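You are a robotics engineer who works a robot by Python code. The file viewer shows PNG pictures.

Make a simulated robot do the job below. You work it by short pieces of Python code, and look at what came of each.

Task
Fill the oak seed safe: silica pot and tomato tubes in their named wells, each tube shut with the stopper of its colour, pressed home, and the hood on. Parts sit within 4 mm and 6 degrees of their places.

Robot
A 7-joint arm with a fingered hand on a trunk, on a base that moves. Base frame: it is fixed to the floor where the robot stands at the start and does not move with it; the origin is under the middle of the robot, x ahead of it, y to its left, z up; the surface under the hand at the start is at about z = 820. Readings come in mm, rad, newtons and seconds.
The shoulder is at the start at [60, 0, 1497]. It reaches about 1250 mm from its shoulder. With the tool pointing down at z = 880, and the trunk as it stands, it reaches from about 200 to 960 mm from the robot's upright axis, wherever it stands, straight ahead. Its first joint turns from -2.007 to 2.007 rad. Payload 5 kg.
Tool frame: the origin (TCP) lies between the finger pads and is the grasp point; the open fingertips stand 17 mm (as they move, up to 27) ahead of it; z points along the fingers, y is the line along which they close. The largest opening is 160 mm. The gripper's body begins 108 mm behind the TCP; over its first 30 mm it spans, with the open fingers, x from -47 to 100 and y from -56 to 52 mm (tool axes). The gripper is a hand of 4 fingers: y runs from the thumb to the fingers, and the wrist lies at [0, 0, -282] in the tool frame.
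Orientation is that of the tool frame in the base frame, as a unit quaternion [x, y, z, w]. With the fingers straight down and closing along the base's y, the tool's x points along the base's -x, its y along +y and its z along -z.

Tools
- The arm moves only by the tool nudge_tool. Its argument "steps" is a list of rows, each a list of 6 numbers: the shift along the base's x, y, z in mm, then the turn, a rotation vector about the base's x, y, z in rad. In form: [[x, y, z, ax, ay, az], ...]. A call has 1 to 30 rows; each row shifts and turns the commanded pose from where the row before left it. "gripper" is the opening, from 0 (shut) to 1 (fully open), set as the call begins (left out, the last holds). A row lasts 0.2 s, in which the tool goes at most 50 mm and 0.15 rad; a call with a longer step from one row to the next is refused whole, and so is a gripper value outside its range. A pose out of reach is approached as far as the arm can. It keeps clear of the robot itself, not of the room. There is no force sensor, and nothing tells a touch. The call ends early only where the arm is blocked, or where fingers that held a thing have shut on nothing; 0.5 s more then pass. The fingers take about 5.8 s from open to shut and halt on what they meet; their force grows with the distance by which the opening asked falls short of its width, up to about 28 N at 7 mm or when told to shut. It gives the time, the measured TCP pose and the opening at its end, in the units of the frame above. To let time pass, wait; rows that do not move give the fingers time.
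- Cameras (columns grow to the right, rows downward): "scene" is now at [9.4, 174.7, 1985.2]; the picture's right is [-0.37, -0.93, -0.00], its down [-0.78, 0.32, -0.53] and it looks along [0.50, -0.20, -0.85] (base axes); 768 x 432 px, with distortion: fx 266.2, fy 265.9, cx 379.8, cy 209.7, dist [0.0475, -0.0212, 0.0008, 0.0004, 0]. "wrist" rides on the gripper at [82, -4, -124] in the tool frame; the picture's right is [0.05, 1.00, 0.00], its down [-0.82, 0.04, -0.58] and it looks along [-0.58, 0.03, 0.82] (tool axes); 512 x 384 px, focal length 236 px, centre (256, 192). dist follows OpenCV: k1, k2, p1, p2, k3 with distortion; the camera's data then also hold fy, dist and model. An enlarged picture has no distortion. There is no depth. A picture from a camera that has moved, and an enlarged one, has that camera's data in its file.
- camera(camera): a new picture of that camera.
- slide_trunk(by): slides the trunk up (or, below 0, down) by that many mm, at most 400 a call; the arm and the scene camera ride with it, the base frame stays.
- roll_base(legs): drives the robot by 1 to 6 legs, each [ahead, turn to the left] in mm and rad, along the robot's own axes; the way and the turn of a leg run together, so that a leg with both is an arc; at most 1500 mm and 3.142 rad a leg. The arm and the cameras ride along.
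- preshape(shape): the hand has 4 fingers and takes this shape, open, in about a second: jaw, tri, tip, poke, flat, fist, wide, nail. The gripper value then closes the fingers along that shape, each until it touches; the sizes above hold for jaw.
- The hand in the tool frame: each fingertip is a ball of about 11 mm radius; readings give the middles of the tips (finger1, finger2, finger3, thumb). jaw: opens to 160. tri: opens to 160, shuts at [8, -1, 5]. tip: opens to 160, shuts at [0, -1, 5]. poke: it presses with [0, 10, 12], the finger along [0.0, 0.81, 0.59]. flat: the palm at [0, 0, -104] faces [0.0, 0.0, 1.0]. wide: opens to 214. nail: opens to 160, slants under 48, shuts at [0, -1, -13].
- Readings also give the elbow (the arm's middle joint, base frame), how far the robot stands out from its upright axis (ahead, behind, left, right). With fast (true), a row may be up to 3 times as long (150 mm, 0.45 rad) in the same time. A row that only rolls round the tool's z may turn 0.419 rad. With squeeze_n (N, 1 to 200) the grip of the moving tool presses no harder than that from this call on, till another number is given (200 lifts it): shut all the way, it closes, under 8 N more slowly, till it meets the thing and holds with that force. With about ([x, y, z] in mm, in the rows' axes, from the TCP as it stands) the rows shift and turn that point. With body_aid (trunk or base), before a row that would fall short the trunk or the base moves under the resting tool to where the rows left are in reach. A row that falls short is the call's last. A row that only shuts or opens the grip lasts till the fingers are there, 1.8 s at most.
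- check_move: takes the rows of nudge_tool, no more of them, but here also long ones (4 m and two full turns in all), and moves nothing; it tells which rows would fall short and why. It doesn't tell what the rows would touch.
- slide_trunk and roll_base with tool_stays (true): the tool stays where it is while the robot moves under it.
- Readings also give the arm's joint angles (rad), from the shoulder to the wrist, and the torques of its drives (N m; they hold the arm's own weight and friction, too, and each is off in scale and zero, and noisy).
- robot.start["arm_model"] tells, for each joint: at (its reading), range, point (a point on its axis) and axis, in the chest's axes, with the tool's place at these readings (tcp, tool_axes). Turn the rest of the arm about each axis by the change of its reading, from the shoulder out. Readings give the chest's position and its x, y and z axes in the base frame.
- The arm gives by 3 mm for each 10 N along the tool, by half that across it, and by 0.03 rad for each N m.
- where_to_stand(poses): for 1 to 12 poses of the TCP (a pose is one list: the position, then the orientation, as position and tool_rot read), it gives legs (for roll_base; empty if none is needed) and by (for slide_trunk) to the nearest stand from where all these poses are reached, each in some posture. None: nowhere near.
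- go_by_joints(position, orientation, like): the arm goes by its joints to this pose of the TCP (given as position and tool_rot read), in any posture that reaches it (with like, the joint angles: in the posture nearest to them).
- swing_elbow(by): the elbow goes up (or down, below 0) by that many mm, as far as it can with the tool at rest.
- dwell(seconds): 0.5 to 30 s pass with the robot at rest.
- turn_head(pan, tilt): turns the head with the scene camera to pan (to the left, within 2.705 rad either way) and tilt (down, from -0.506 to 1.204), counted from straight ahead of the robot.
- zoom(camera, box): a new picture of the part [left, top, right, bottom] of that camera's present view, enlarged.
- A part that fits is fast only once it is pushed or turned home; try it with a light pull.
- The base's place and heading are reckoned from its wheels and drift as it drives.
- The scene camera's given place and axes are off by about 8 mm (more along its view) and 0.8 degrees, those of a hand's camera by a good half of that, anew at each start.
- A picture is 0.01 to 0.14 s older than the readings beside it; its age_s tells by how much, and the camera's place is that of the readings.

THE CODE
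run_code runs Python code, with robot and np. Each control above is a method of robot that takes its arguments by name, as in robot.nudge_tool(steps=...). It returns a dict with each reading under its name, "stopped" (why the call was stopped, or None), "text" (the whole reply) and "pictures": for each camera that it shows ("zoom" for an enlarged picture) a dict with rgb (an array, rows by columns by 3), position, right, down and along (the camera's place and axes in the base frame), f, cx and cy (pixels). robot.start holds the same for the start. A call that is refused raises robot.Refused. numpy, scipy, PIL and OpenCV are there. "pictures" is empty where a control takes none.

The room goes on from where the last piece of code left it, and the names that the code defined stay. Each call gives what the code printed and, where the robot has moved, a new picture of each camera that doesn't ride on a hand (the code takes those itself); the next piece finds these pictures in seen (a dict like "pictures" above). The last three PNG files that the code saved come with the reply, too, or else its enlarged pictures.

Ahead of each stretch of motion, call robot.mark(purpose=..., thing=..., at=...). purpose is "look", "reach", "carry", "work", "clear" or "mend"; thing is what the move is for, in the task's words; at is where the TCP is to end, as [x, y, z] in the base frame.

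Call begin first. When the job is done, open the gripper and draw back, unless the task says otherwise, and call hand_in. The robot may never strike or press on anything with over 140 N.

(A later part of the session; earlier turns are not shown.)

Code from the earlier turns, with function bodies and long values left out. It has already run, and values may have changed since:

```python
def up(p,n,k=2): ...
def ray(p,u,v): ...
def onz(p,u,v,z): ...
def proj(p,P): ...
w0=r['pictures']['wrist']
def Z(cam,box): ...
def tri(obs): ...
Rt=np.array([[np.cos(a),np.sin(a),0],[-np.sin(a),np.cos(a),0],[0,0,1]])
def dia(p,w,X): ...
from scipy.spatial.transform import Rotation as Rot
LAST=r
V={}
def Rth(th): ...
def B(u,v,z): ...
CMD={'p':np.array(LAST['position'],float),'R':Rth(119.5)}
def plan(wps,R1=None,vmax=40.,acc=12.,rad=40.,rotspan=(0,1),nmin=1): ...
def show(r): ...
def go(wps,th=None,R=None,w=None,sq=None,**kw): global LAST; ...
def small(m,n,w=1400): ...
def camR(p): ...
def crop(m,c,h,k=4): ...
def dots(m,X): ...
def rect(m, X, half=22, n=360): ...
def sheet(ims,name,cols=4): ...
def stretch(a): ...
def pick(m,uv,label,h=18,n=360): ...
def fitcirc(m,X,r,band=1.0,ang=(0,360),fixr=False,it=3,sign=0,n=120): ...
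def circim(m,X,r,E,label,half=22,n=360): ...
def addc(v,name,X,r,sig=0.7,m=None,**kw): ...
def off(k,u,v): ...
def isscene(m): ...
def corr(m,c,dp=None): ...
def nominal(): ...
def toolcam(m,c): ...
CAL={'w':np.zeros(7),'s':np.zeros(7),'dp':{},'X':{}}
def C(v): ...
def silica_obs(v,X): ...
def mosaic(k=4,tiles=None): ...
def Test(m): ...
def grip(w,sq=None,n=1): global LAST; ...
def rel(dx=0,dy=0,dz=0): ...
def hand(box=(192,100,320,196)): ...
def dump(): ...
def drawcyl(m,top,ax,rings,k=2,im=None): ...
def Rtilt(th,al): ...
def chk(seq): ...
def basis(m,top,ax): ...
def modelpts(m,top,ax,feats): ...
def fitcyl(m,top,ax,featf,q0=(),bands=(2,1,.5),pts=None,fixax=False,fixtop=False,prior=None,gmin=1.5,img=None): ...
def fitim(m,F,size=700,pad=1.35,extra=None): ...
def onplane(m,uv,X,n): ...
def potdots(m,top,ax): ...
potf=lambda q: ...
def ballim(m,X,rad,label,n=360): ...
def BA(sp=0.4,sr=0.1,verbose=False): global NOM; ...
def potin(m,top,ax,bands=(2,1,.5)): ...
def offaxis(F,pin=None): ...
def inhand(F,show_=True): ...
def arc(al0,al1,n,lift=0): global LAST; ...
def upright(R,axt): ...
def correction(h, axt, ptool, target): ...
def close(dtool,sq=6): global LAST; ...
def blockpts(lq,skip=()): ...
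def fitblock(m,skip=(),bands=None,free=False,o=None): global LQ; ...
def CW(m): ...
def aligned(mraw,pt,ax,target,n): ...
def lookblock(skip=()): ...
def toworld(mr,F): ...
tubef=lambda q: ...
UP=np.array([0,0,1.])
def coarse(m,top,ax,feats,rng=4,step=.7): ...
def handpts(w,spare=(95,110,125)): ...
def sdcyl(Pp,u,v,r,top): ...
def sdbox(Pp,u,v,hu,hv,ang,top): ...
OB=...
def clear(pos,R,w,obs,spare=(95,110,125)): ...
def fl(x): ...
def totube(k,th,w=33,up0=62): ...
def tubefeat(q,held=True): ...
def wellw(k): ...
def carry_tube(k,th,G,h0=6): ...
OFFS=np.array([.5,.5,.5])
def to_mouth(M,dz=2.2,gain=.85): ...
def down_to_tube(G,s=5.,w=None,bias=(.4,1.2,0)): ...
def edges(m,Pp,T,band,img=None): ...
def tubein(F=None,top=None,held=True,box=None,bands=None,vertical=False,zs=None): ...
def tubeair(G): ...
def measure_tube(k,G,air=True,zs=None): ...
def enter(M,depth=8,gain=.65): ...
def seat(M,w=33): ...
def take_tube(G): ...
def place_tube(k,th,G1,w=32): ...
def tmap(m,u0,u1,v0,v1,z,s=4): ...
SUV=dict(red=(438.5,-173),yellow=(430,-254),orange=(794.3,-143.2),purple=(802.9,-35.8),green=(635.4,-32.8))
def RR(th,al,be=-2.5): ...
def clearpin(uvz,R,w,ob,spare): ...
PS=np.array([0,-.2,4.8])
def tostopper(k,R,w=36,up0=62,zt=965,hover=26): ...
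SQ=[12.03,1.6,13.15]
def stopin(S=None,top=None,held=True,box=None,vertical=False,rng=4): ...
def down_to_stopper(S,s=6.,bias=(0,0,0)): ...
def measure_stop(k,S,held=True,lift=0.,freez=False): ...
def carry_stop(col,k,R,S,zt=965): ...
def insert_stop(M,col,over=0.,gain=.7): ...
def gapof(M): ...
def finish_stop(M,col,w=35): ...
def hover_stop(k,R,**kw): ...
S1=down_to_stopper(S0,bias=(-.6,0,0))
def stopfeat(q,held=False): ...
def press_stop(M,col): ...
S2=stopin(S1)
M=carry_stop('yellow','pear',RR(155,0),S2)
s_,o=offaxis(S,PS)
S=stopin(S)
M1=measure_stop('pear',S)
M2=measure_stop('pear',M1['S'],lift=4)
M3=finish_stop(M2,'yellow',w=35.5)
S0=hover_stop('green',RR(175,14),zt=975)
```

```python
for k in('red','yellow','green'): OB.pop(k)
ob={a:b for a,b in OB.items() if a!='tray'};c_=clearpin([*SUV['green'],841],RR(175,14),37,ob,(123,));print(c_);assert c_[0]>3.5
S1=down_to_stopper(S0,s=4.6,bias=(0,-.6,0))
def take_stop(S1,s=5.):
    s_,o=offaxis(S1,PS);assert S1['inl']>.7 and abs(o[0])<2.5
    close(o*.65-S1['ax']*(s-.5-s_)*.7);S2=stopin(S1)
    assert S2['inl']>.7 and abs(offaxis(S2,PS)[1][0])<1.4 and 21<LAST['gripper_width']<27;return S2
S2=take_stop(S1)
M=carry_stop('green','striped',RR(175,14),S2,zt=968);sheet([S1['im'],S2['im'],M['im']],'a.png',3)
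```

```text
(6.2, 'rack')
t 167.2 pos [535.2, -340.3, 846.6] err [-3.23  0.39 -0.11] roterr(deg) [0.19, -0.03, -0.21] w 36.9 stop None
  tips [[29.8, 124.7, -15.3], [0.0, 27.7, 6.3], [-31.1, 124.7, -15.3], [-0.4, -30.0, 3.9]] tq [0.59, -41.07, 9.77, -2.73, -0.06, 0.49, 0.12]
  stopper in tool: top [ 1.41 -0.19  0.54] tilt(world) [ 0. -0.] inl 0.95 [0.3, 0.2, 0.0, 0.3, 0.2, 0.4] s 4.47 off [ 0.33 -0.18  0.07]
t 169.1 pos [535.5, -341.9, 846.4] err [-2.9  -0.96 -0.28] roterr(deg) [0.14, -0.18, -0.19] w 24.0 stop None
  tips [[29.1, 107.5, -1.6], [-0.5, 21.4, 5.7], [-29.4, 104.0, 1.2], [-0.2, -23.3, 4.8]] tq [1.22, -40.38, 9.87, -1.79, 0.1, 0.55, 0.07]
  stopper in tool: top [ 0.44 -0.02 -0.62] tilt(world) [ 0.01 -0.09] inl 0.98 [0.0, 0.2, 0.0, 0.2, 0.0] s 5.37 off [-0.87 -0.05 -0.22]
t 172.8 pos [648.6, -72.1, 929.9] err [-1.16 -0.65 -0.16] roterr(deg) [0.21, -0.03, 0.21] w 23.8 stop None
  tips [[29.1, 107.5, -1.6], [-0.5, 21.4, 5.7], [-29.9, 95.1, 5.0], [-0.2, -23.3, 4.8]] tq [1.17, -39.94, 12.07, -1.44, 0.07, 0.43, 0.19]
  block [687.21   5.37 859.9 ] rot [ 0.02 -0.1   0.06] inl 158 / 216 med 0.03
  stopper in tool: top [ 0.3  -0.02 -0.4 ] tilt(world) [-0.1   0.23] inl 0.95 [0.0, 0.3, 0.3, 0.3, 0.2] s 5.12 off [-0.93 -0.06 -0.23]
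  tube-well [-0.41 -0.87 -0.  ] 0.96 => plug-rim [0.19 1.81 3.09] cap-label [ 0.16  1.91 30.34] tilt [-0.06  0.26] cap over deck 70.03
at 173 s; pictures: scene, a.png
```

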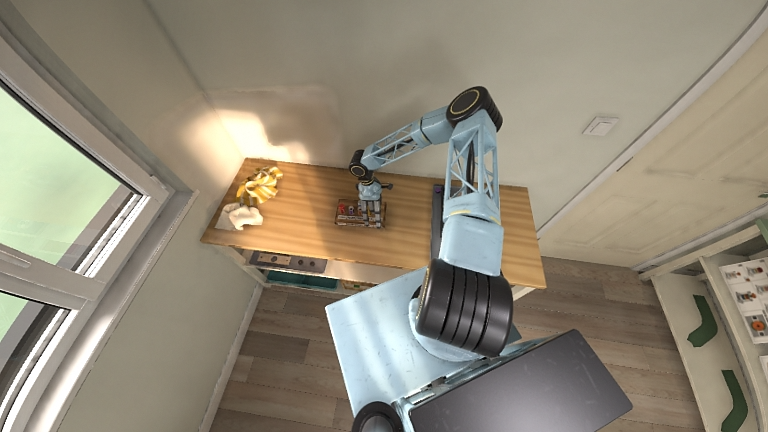

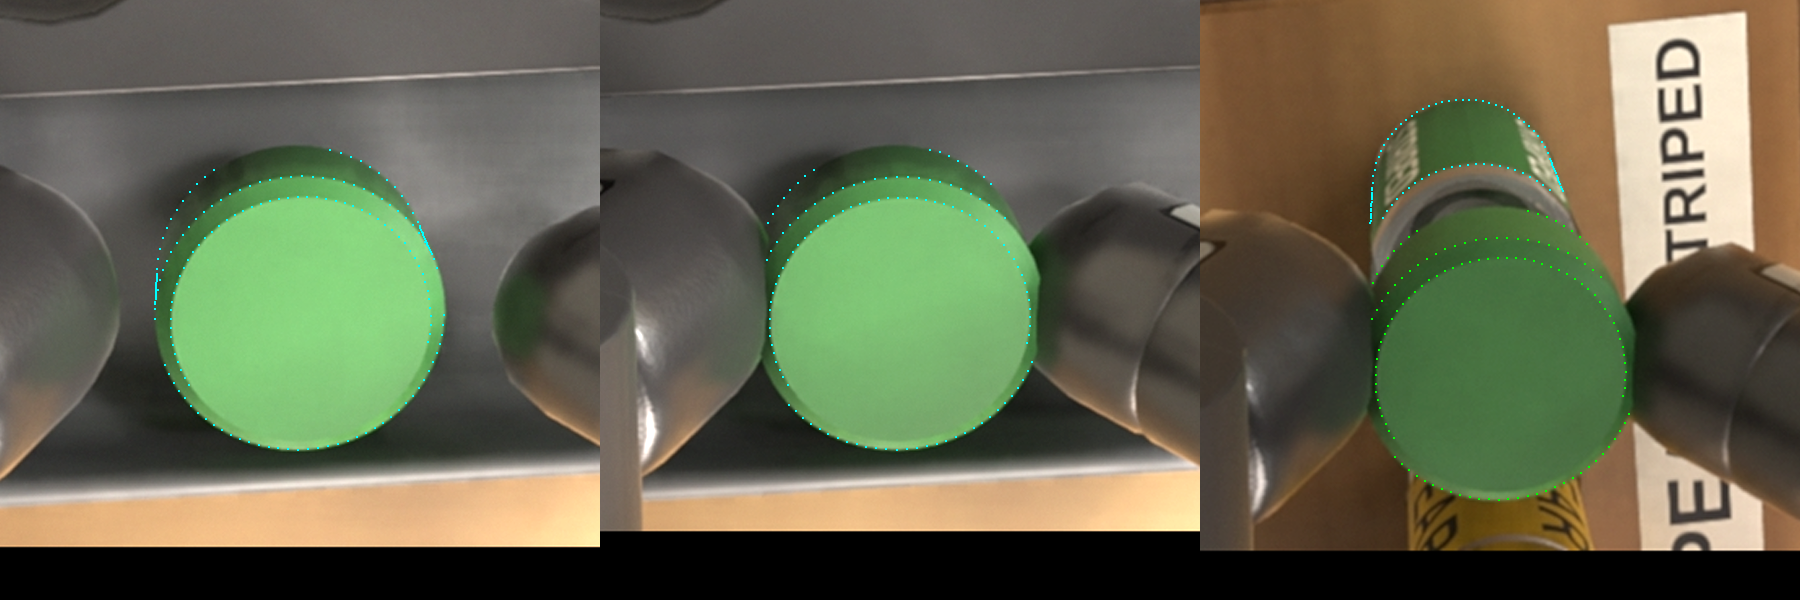

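```python
def press_stop(M,col,gain=.75):
    assert np.hypot(*M['e'][:2])<2.5 and M['e'][2]>1.5 and M['S']['inl']>.7 and M['T']['inl']>.6
    k=M['k'];M0=insert_stop(M,col,over=0,gain=gain);globals()['M0']=M0;sheet([M0['im']],'a.png',1)
    assert M0['et'][2]<19.5 and M0['S']['inl']>.7
    d=4+max(0,M0['et'][2]-17.1)
    go([rel(0,0,-d)],acc=.7,vmax=1.5,w=0,sq=12);M1=measure_stop(k,M0['S']);gapof(M1);globals()['M1']=M1
    go([rel(0,0,8)],acc=2,vmax=3);M2=measure_stop(k,M1['S'],lift=4);gapof(M2)
    sheet([M0['im'],M1['im'],M2['im']],'a.png',3);return M2
M2=press_stop(M,'green')
```

```text
t 174.4 pos [647.6, -73.5, 915.7] err [-2.04 -0.63 -1.12] roterr(deg) [0.03, -0.07, 0.21] w 23.8 stop None
  tips [[29.1, 107.5, -1.6], [-0.5, 21.4, 5.7], [-29.9, 95.1, 5.0], [-0.2, -23.3, 4.8]] tq [1.01, -40.04, 10.51, -1.84, 0.1, 0.36, 0.14]
  block [687.09   5.47 858.69] rot [ 0.1  -0.06  0.08] inl 160 / 216 med 0.05
  stopper in tool: top [ 0.29 -0.03 -0.39] tilt(world) [ 0.01 -0.15] inl 0.99 [0.0, 0.0, 0.5, 0.4, 0.2] s 5.1 off [-0.95 -0.05 -0.24]
  tube-well [-0.24 -0.5  -0.  ] 0.99 => plug-rim [ 0.06 -0.21 -9.57] cap-label [-0.03 -0.16 17.68] tilt [-0.21  0.12] cap over deck 57.38
t 175.5 pos [649.4, -72.6, 914.3] err [-0.24  0.27  2.06] roterr(deg) [0.03, -0.07, 0.21] w 23.2 stop None
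  tips [[29.1, 107.5, -1.6], [-0.5, 21.4, 5.7], [-30.1, 95.4, 3.7], [-0.2, -23.3, 4.8]] tq [0.91, -38.91, 9.99, -1.45, 0.06, 0.39, 0.25]
  block [688.09   5.43 858.03] rot [ 0.16 -0.06 -0.07] inl 161 / 216 med 0.02
  stopper in tool: top [ 0.41  0.22 -0.98] tilt(world) [ 0.19 -0.27] inl 0.98 [0.0, 0.0, 0.2, 0.4, 0.2] s 5.72 off [-0.98  0.2  -0.24]
  tube-well [-0.14 -0.64 -0.  ] 0.99 => plug-rim [  0.04  -0.06 -10.6 ] cap-label [ 0.04 -0.04 16.65] tilt [0.   0.03] cap over deck 56.35
  cap top over label [18.77] tilt(world) [ 0.09 -0.76] 0.95 [0.3, 0.2, 0.2, 0.2, 0.2, 0.3, 0.9, 0.1]
t 176.8 pos [646.8, -72.5, 920.5] err [-2.84  0.37  0.26] roterr(deg) [-0.06, -0.37, 0.24] w 22.6 stop None
  tips [[29.1, 107.5, -1.6], [-0.4, 19.6, 6.5], [-30.1, 95.4, 3.7], [-0.2, -23.3, 4.8]] tq [0.71, -39.04, 10.88, -1.17, 0.15, 0.5, 0.14]
  block [687.3    5.32 859.72] rot [ 0.12  0.02 -0.02] inl 159 / 216 med 0.02
  stopper in tool: top [ 0.36  0.09 -0.45] tilt(world) [-0.31 -0.13] inl 0.98 [0.2, 0.2, 0.3, 0.5, 0.2] s 5.19 off [-0.91  0.04 -0.23]
  tube-well [-1.07 -0.27 -0.  ] 0.99 => plug-rim [-0.14 -0.2  -9.87] cap-label [-0.4  -0.16 17.38] tilt [-0.63  0.08] cap over deck 61.08
  cap top over label [18.74] tilt(world) [-0.27 -0.61] 0.96 [0.3, 0.0, 0.0, 0.2, 0.2, 0.3, 0.8, 0.2]
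at 177 s; pictures: scene, a.png
```

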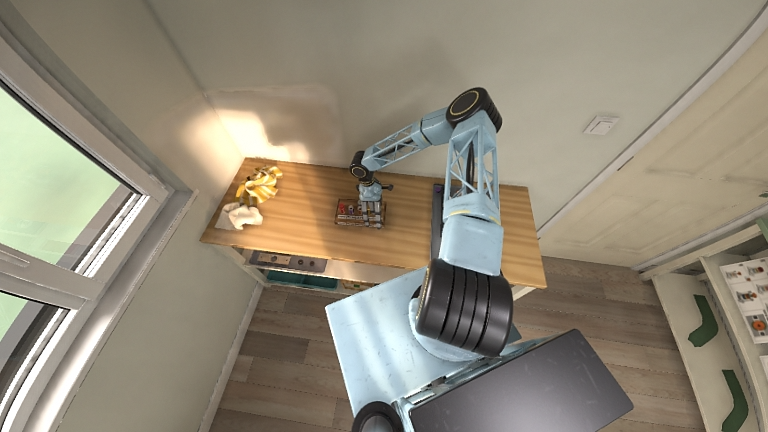

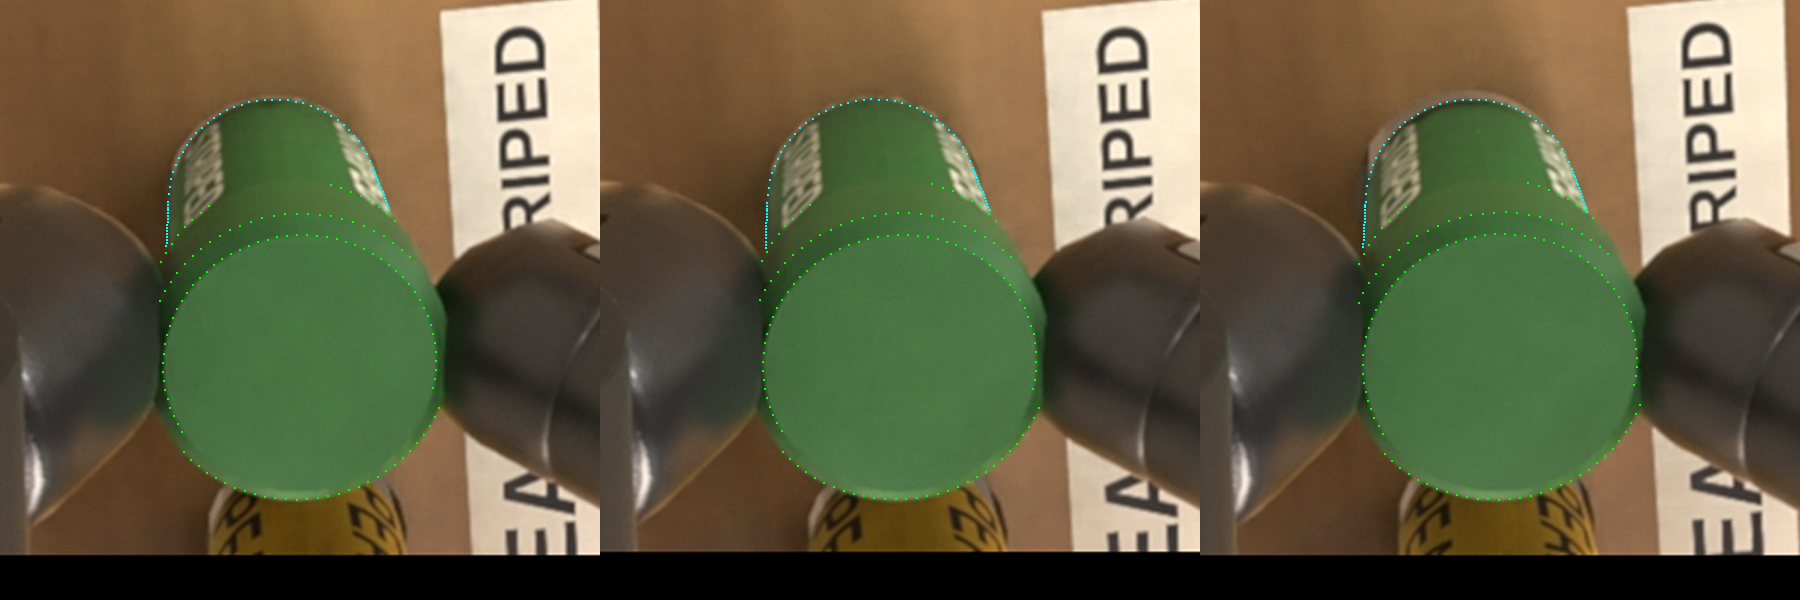

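```python
M3=finish_stop(M2,'green',w=34)
m=CW(V['g1'])
for k,t0 in (('purple',B(*SUV['purple'],845.9)),('green',B(*SUV['green'],845.9)),('pepper',CAL['X']['pepper'])):
    t0=coarse(m,t0,UP,stopfeat(SQ));G=fitcyl(m,t0,UP,lambda q:stopfeat(SQ),fixax=True,bands=(1,.7,.4),gmin=.8);print(k,Rt@G['top'],G['inl'])
g_=2048/1400
for u,v in ((20,429),(700,398.5),(1054,382)): print(Rt@onz(m,u*g_,v*g_,840.5))
for u,v in ((604,326),(793,318),(977,311)):
    Xc,r_,E,res=fitcirc(m,onz(m,u*g_,v*g_,840.5),13.5,band=1);print(Rt@Xc,r_)
ob={a:b for a,b in OB.items() if a not in('purple',)};out=[]
for th in range(169,181):
    for al in (14,18,22,26):
        for be in (-2.5,-5):
            a=clearpin([*SUV['purple'],841],RR(th,al,be),34,ob,(124,120));b_=clearpin([*SUV['purple'],841],RR(th,al,be),23,ob,(120,114,108));out.append((min(a[0],b_[0]+.5),th,al,be,a,b_))
out.sort(reverse=True);print(*out[:12],sep='\n')
```

```text
t 177.7 pos [649.5, -71.4, 915.3] err [-0.14  1.47 -0.47] roterr(deg) [-0.07, -0.12, 0.22] w 22.6 stop None
  tips [[29.1, 107.5, -1.6], [-0.4, 19.6, 6.5], [-30.1, 95.4, 3.7], [-0.2, -23.3, 4.8]] tq [0.71, -40.51, 11.46, -2.55, 0.09, 0.67, 0.26]
t 179.2 pos [649.4, -71.3, 915.4] err [-0.24  1.57 -0.37] roterr(deg) [-0.07, -0.12, 0.22] w 33.2 stop None
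  tips [[30.0, 119.8, -11.1], [0.4, 28.0, 7.0], [-29.8, 119.4, -10.1], [-0.3, -30.1, 3.6]] tq [0.52, -39.91, 11.85, -2.0, 0.11, 0.66, 0.13]
  block [688.36   5.74 858.26] rot [ 0.16 -0.05 -0.03] inl 176 / 216 med 0.03
  stopper in tool: top [0.27 0.26 0.1 ] tilt(world) [-0.03 -0.21] inl 0.95 [0.0, 0.2, 0.1, 0.2, 0.2, 0.2] s 4.64 off [-0.86  0.26 -0.21]
  tube-well [-0.69 -0.17 -0.  ] 0.97 => plug-rim [  0.07   0.12 -10.68] cap-label [-0.03  0.15 16.57] tilt [-0.23  0.07] cap over deck 56.27
  cap top over label [18.77] tilt(world) [ 0.01 -0.55] 0.95 [0.5, 0.0, 0.0, 0.0, 0.2, 0.4, 0.2, 0.2]
purple [802.61 -35.91 846.21] 0.9585492227979274
green [635.34 -33.29 846.22] 0.9844559585492227
pepper [706.33 -74.65 911.47] 0.9533678756476683
[812.97 -55.32 840.5 ]
[632.07 -54.64 840.5 ]
[531.84 -54.44 840.5 ]
[656.34 -74.17 840.5 ] 13.326381368682148
[606.31 -74.08 840.5 ] 13.34762857253572
[556.26 -74.   840.5 ] 13.325847045106462
(3.0, 174, 26, -2.5, (3.0, 'rack'), (3.5, 'rack'))
(2.9, 174, 22, -2.5, (2.9, 'rack'), (2.9, 'pepper'))
(2.8, 174, 26, -5, (2.8, 'tray'), (3.3, 'pepper'))
(2.8, 174, 22, -5, (2.9, 'rack'), (2.3, 'pepper'))
(2.5, 175, 26, -2.5, (3.5, 'rack'), (2.0, 'rimL'))
(2.5, 174, 18, -2.5, (2.9, 'rack'), (2.0, 'pepper'))
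(2.5, 173, 26, -2.5, (2.5, 'rack'), (3.1, 'rack'))
(2.5, 173, 26, -5, (2.5, 'rack'), (3.1, 'rack'))
(2.4, 173, 22, -2.5, (2.4, 'rack'), (3.1, 'rack'))
(2.4, 173, 22, -5, (2.4, 'rack'), (3.1, 'rack'))
(2.4, 173, 18, -2.5, (2.4, 'rack'), (3.0, 'rack'))
(2.4, 173, 18, -5, (2.4, 'rack'), (3.0, 'rack'))
at 179 s; pictures: scene, 846_zoom.png, 848_zoom.png, 849_zoom.png
```

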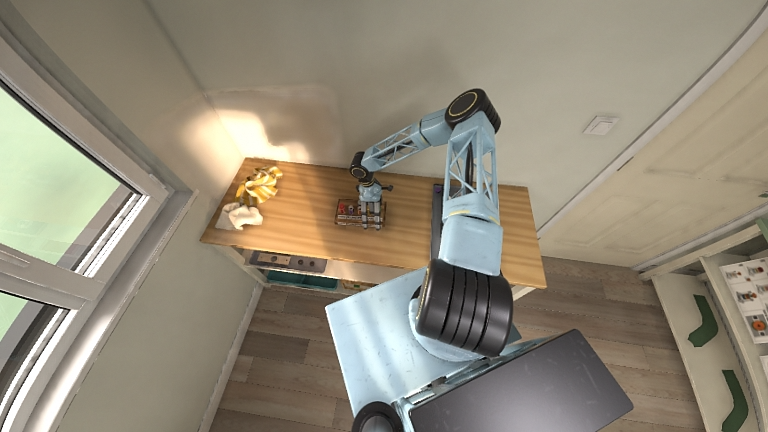

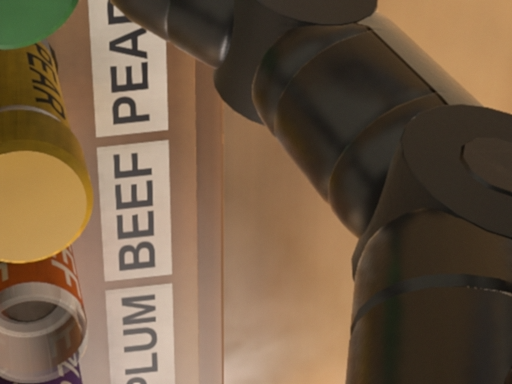

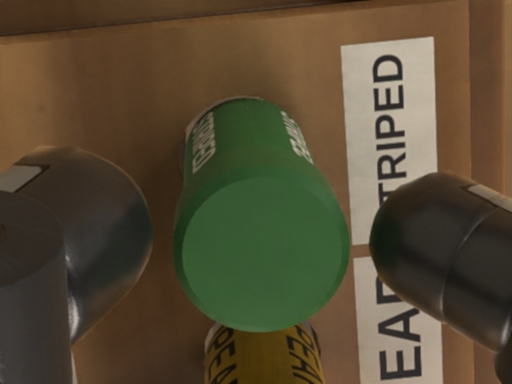

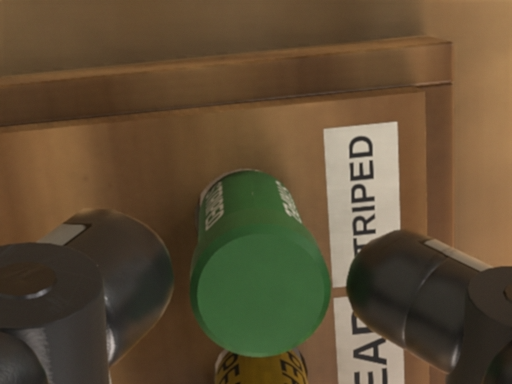

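```python
AM=robot.start['arm_model']
def fk(q):
    R=Rot.identity();t_=np.zeros(3);out=[]
    for i in range(7):
        p=R.apply(AM['point'][i])+t_;a=R.apply(AM['axis'][i]);a/=np.linalg.norm(a);out.append((p+LAST['chest position'],a))
        D=Rot.from_rotvec(a*(q[i]-AM['at'][i]));R=D*R;t_=D.apply(t_-p)+p
    return out,R.apply(AM['tcp'])+t_+LAST['chest position']
J,tcp=fk(LAST['joint angles']);print(tcp,J[5],Rt@J[5][1])
zz=Z('scene',[325,135,405,200]);m=corr(zz,CAL['s']);wp,wa=J[5]
im=drawcyl(m,wp,wa,[(-55,45),(55,45)]);im=drawcyl(m,np.array(LAST['position']),CMD['R'].apply([0,0,1]),[(150,70),(220,50)],im=im);im.save('a.png')
```

```text
[647.83 -72.09 915.86] (array([ 695.52,  -22.71, 1189.06]), array([-0.82,  0.58,  0.04])) [-0.99  0.1   0.04]
at 179 s; pictures: a.png
```

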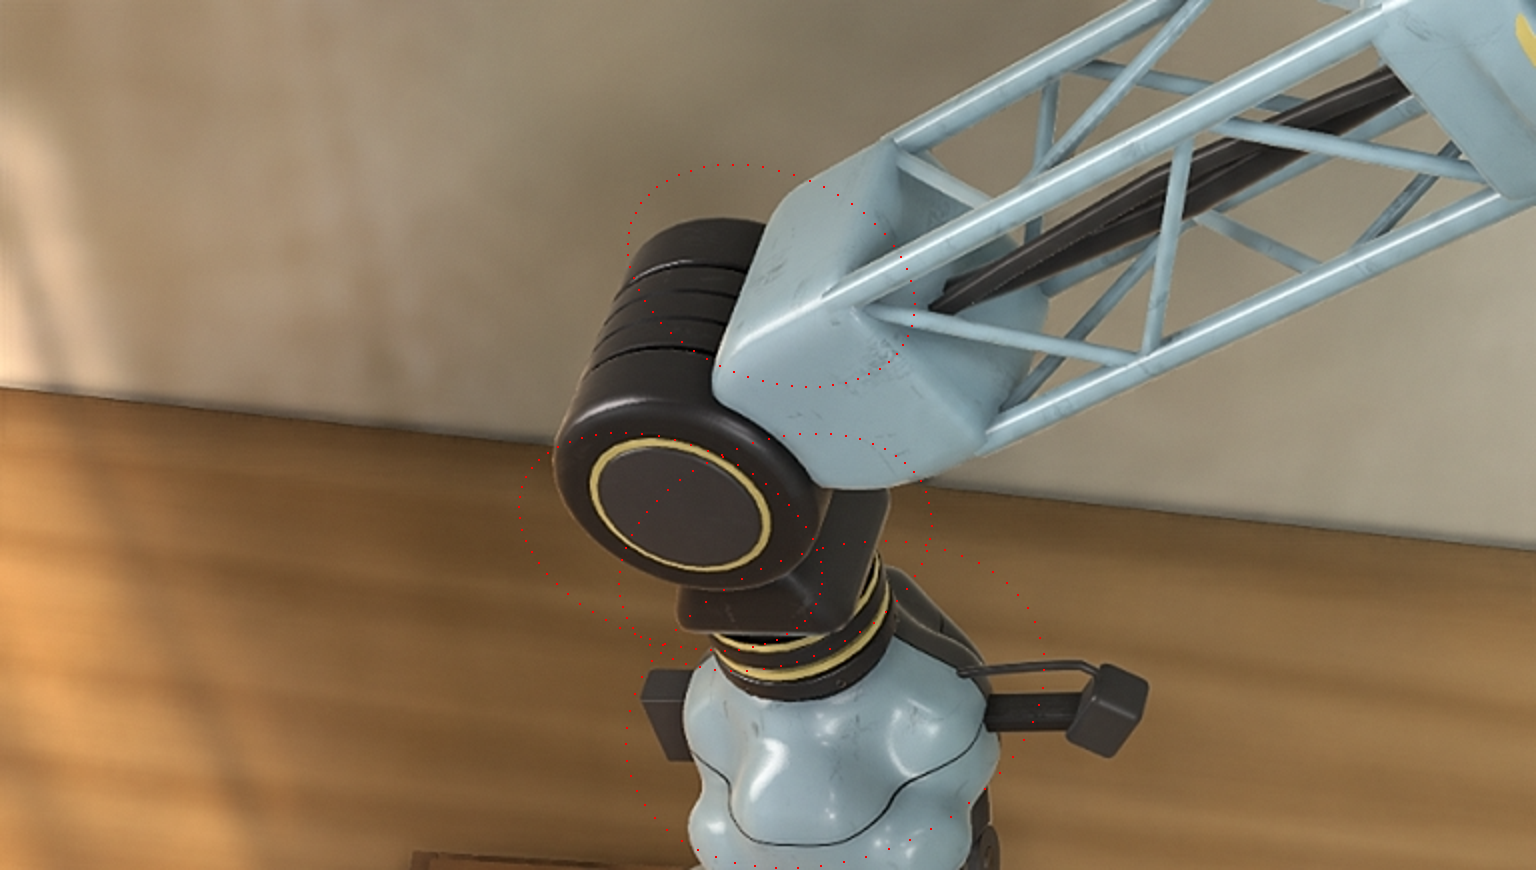

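```python
Rpu=RR(173,18);t=B(*SUV['purple'],840.5)-Rpu.apply(PS)
chk([(rel(0,0,55),CMD['R']),(t+[0,0,120],Rpu),(t,Rpu)])
side=B(0,14,0)
robot.mark(purpose='reach',thing='purple stopper',at=fl(t))
go([rel(0,0,55),t+side*2+[0,0,105],t+side*.25+[0,0,26]],R=Rpu,rad=[30,40],vmax=40,acc=8,rotspan=(.08,.7))
ax=CMD['R'].inv().apply(UP);t0=PS+ax*(5.4-26)-CMD['R'].inv().apply(side*.25)
c=proj(toolcam(w0,CAL['w']),t0-ax*6);S0=stopin(top=t0,held=False,vertical=True,rng=6,box=(c[0]-45,c[1]-45,c[0]+45,c[1]+45))
print(toworld(S0['h'],S0)['top'],B(*SUV['purple'],845.9))
V['u1']=mosaic();small(V['u1'],'b.png',1400);S0['im'].save('a.png')
up(Z('scene',[415,165,475,215]),'c.png',2)
```

```text
every row is in reach
fingertips at the last pose, as now bent (base frame): [[569.0, -375.0, 870.0], [657.0, -411.0, 840.0], [603.0, -329.0, 850.0], [703.0, -444.0, 840.0]]
t 182.9 pos [681.7, -424.1, 870.8] err [-2.09 -1.81 -0.27] roterr(deg) [0.06, -0.27, 0.19] w 33.2 stop None
  tips [[30.1, 125.1, -15.0], [0.4, 28.0, 7.0], [-29.8, 123.7, -14.7], [-0.3, -30.1, 3.6]] tq [1.06, -46.5, 9.77, -5.63, -0.29, 0.44, 0.16]
  stopper in tool: top [-3.87 -1.37 24.04] tilt(world) [-0.  0.] inl 0.99 [0.2, 0.3, 0.2, 0.0, 0.1, 0.2] s -19.53 off [ 2.15 -0.32  0.69]
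[ 680.39 -428.63  846.31] [ 681.18 -426.53  845.9 ]
at 183 s; pictures: scene, b.png, a.png, c.png
```

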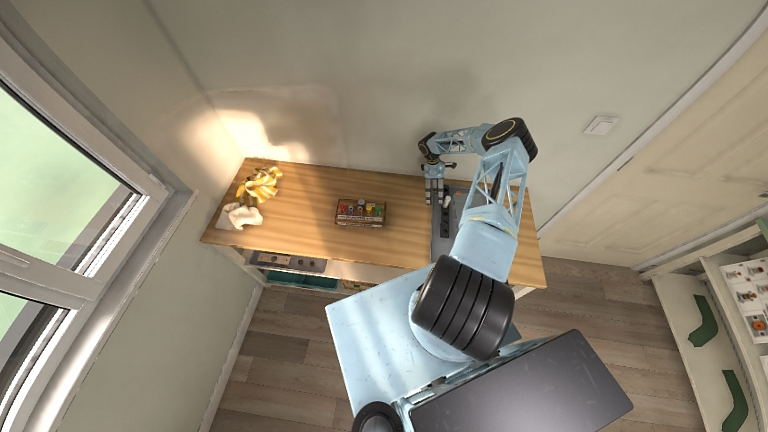

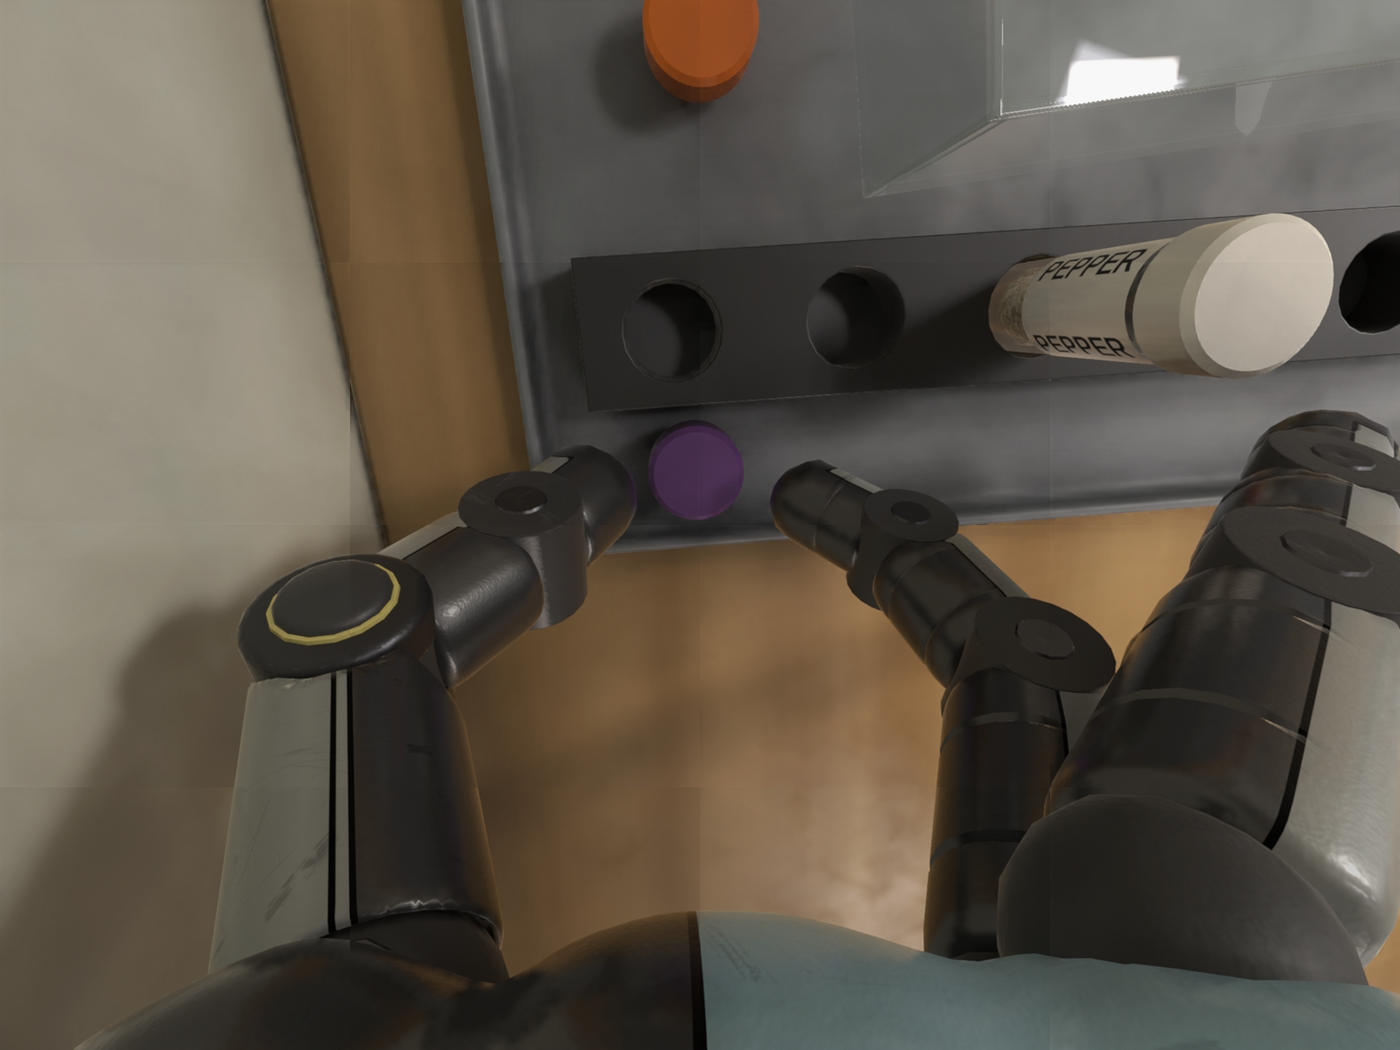

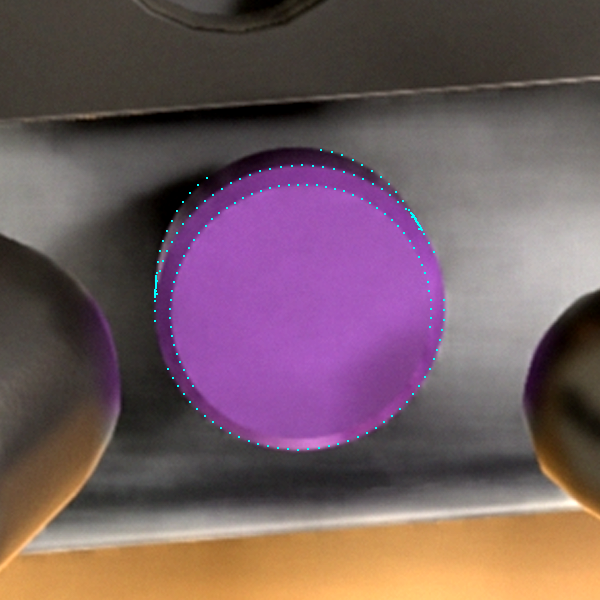

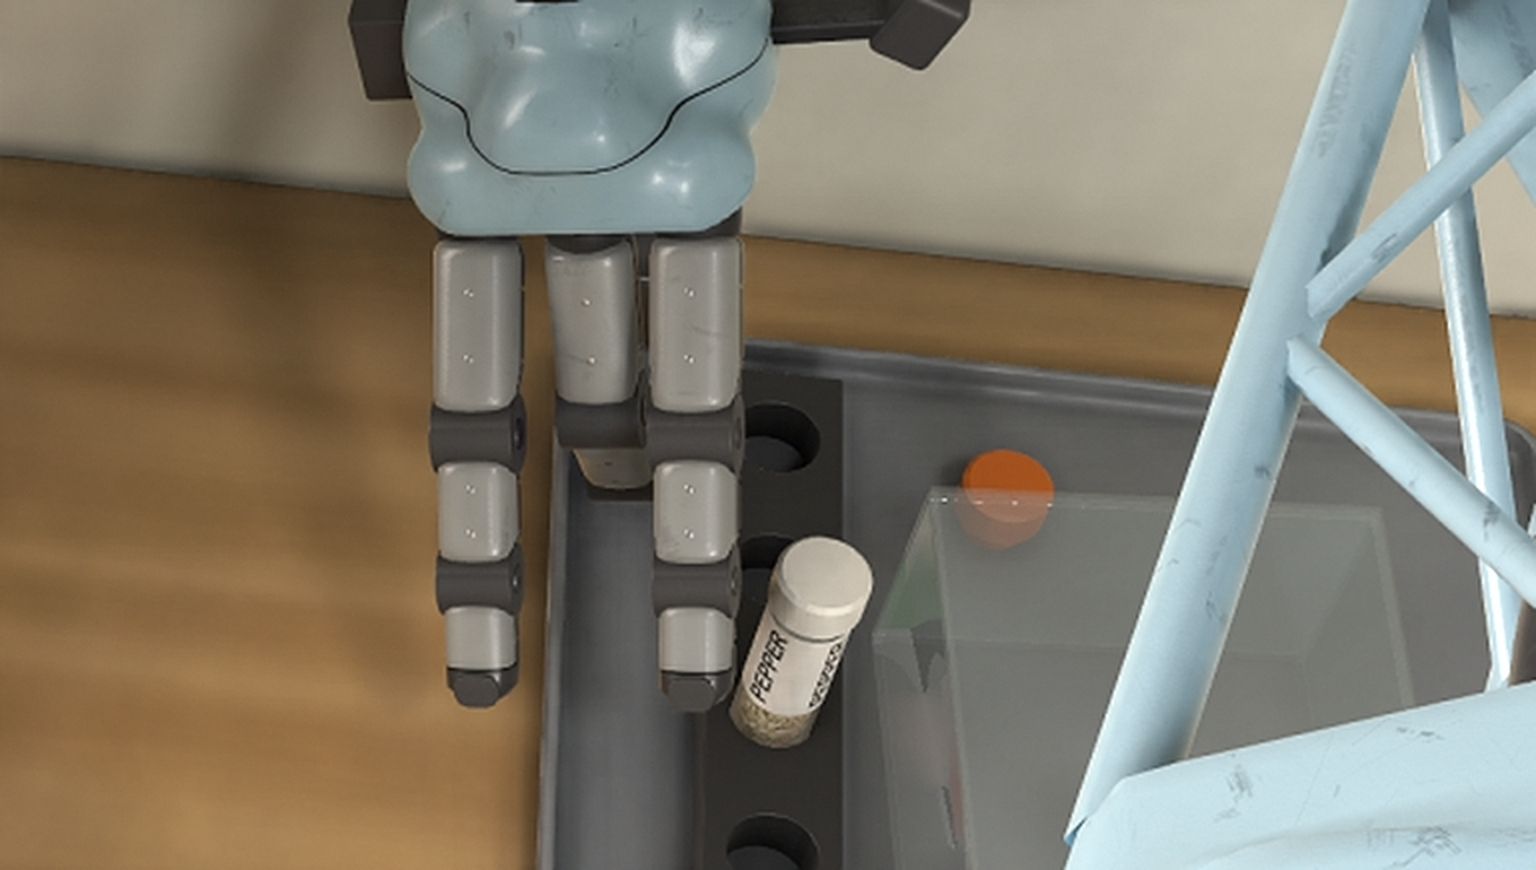

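```python
S1=down_to_stopper(S0,s=3.3,bias=(.9,0,.3))
s_,o=offaxis(S1,PS);assert S1['inl']>.7 and abs(o[0])<2.5
d=o*.6-S1['ax']*max(1.2,(4.8-s_)*.7)
close(d);S2=stopin(S1);sheet([S1['im'],S2['im']],'a.png',2)
assert S2['inl']>.7 and abs(offaxis(S2,PS)[1][0])<1.5 and 21<LAST['gripper_width']<27
def carry_stop2(col,k,R,S,via):
    R2=upright(R,S['ax']);q=wellw(k)+[0,0,73]-R2.apply(S['top'])+OFFS
    robot.mark(purpose='carry',thing=col+' stopper',at=fl(q-[0,0,16]))
    go(via+[[q[0],q[1],968],q],R=R2,rad=[6]*(len(via)-1)+[30,25],vmax=42,acc=6,rotspan=(.25,.85))
    return measure_stop(k,S)
M=carry_stop2('purple','plum',RR(173,18),S2,[rel(0,0,7)+B(0,1.5,0),rel(0,0,0)+B(-10,70,118)])
sheet([S1['im'],S2['im'],M['im']],'a.png',3)
```

```text
t 184.0 pos [682.3, -424.1, 848.5] err [-0.96 -0.57  0.25] roterr(deg) [0.16, -0.22, 0.17] w 33.2 stop None
  tips [[30.1, 125.1, -15.0], [0.4, 28.0, 7.0], [-29.8, 123.7, -14.7], [-0.3, -30.1, 3.6]] tq [0.55, -47.38, 8.51, -5.63, -0.32, 0.65, 0.27]
  stopper in tool: top [ 2.41 -0.07  3.56] tilt(world) [-0. -0.] inl 0.97 [0.3, 0.2, 0.2, 0.3, 0.0, 0.2] s 1.93 off [1.81 0.04 0.59]
t 185.1 pos [680.1, -424.5, 846.8] err [-2.46 -0.07  0.56] roterr(deg) [0.04, -0.27, 0.09] w 23.1 stop None
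  tips [[29.8, 120.4, -11.2], [0.1, 20.4, 5.4], [-30.1, 120.6, -9.8], [-0.2, -25.6, 4.2]] tq [1.25, -46.48, 8.86, -6.5, -0.3, 0.51, 0.1]
  stopper in tool: top [ 2.11 -0.23  0.29] tilt(world) [ 0.58 -0.38] inl 1.0 [0.2, 0.2, 0.0, 0.0, 0.0] s 4.94 off [ 0.59 -0.19  0.19]
t 189.6 pos [706.9, 49.9, 931.6] err [-1.99  1.29  0.2 ] roterr(deg) [-0.15, -0.11, 0.1] w 22.7 stop None
  tips [[30.3, 94.5, 5.5], [0.1, 20.4, 5.4], [-30.0, 95.1, 4.6], [0.3, -24.5, 4.0]] tq [1.4, -45.12, 12.07, -3.56, 0.14, 0.76, 0.09]
  block [687.06   5.98 857.92] rot [-0.01 -0.15 -0.01] inl 169 / 216 med 0.03
  stopper in tool: top [ 2.   -0.1   0.05] tilt(world) [ 0.18 -0.06] inl 0.99 [0.0, 0.0, 0.1, 0.3, 0.2] s 5.14 off [ 0.42 -0.05  0.14]
  tube-well [ 0.07  0.52 -0.  ] 0.86 => plug-rim [-0.18  1.08  6.63] cap-label [-0.08  1.13 33.88] tilt [0.22 0.1 ] cap over deck 73.57
at 190 s; pictures: scene, a.png
```

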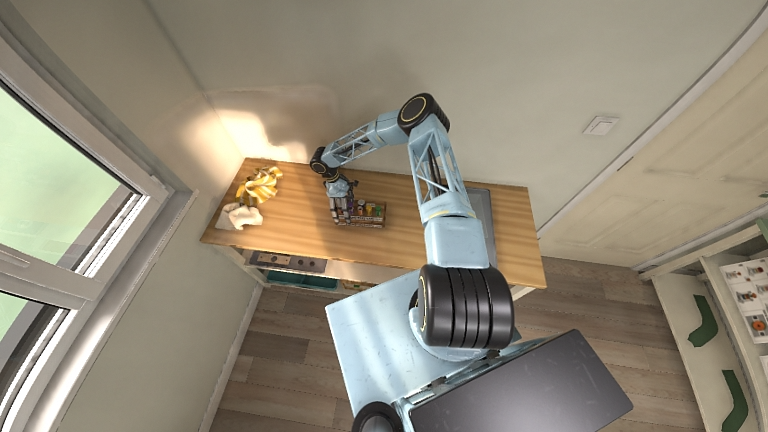

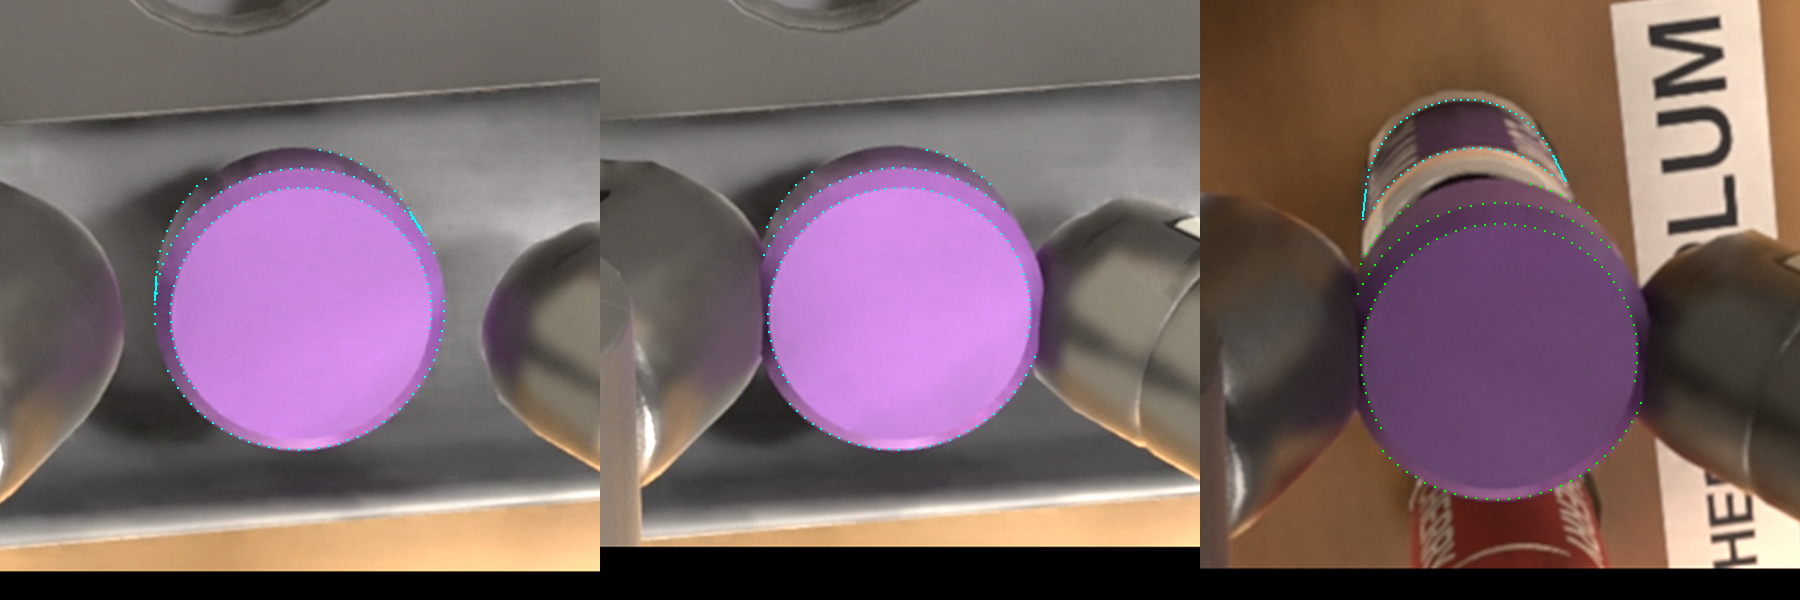

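```python
M2=press_stop(M,'purple',gain=.7)
```

```text
t 191.3 pos [707.2, 48.2, 916.3] err [-1.76  0.37  1.67] roterr(deg) [-0.21, 0.05, 0.2] w 22.7 stop None
  tips [[30.3, 94.5, 5.5], [0.1, 20.4, 5.4], [-30.0, 95.1, 4.6], [0.3, -24.5, 4.0]] tq [0.47, -41.15, 10.96, -3.5, 0.23, 0.59, 0.09]
  block [688.74   5.45 858.8 ] rot [ 0.27  0.15 -0.03] inl 167 / 216 med 0.02
  stopper in tool: top [ 2.06 -0.1   0.03] tilt(world) [-0.33 -0.52] inl 0.97 [0.0, 0.2, 0.3, 0.1, 0.2] s 5.17 off [ 0.42 -0.05  0.14]
  tube-well [-0.56  0.54  0.  ] 0.7 => plug-rim [-0.81 -0.07 -9.27] cap-label [-0.99 -0.11 17.98] tilt [-0.44 -0.09] cap over deck 57.68
t 192.4 pos [707.6, 48.0, 914.6] err [-1.36  0.17  4.86] roterr(deg) [-0.1, -0.15, 0.21] w 22.5 stop None
  tips [[29.1, 94.6, 3.7], [0.1, 20.4, 5.4], [-30.0, 95.1, 4.6], [-0.5, -22.9, 3.3]] tq [0.61, -39.34, 10.1, -3.03, 0.31, -0.16, 0.06]
  block [687.22   6.09 858.17] rot [ 0.26  0.11 -0.04] inl 164 / 216 med 0.02
  stopper in tool: top [ 2.19  0.49 -0.95] tilt(world) [-0.31  0.23] inl 0.97 [0.2, 0.2, 0.4, 0.0, 0.2] s 6.16 off [0.31 0.47 0.12]
  tube-well [-0.38  1.05  0.  ] 0.74 => plug-rim [ -0.06   0.44 -10.73] cap-label [-0.28  0.72 16.52] tilt [-0.53  0.68] cap over deck 56.22
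  cap top over label [21.08] tilt(world) [-0.34 -0.25] 0.9 [0.3, 0.3, 1.0, 0.2, 0.0, 0.5, 0.5, 0.1]
t 193.6 pos [707.2, 47.8, 919.9] err [-1.76 -0.03  2.16] roterr(deg) [-0.1, 0.1, 0.18] w 22.9 stop None
  tips [[29.1, 94.6, 3.7], [0.1, 20.4, 5.4], [-30.0, 95.1, 4.6], [-0.5, -22.9, 3.3]] tq [0.95, -42.89, 11.11, -3.11, 0.26, 0.77, 0.15]
  block [687.97   5.84 860.04] rot [ 0.26  0.16 -0.04] inl 166 / 216 med 0.03
  stopper in tool: top [ 2.04  0.5  -0.27] tilt(world) [-0.62  0.17] inl 0.98 [0.0, 0.0, 0.1, 0.2, 0.2] s 5.48 off [0.34 0.47 0.13]
  tube-well [-0.69  0.35  0.  ] 0.75 => plug-rim [ -0.2    0.53 -11.48] cap-label [-0.52  0.78 15.77] tilt [-0.78  0.6 ] cap over deck 59.46
  cap top over label [20.87] tilt(world) [-0.78 -0.18] 0.92 [0.2, 0.4, 0.5, 0.2, 0.2, 0.4, 0.3, 0.1]
at 194 s; pictures: scene, a.png
```

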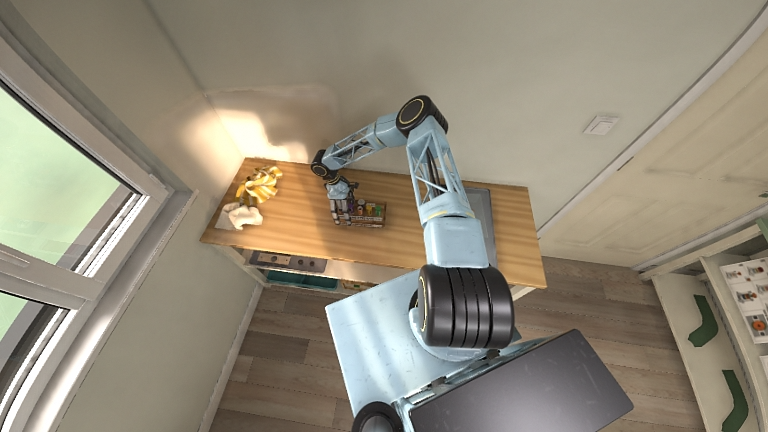

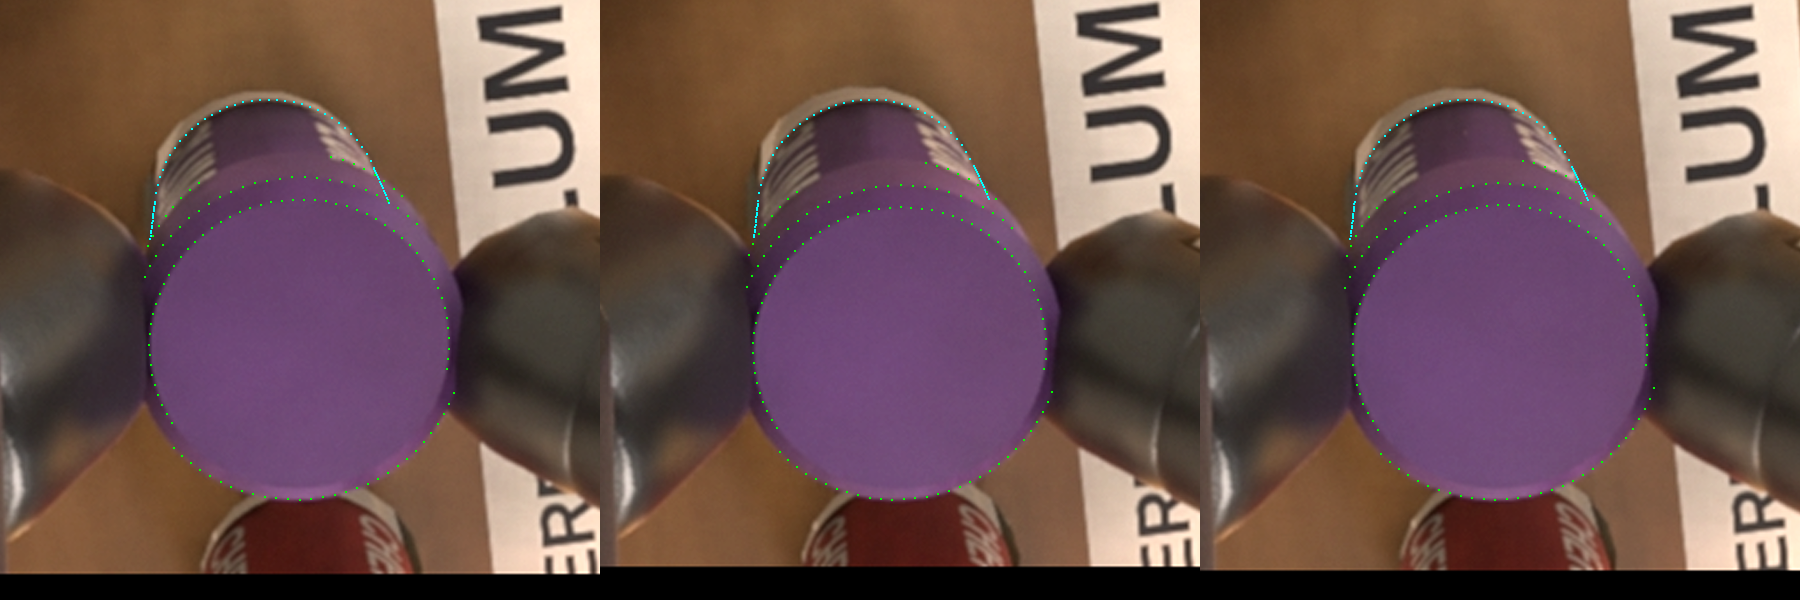

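```python
zz=Z('scene',[333,198,365,216]);up(zz,'a.png',2)
ims=[]
for Mx in (M1,M2):
    mt=toolcam(Mx['h'],CAL['w']);c=proj(mt,Mx['S']['top'])+[0,-50]
    ims.append(pick(mt,c,'',h=110,n=750))
sheet(ims,'b.png',2)
```

```text
at 194 s; pictures: a.png, b.png
```

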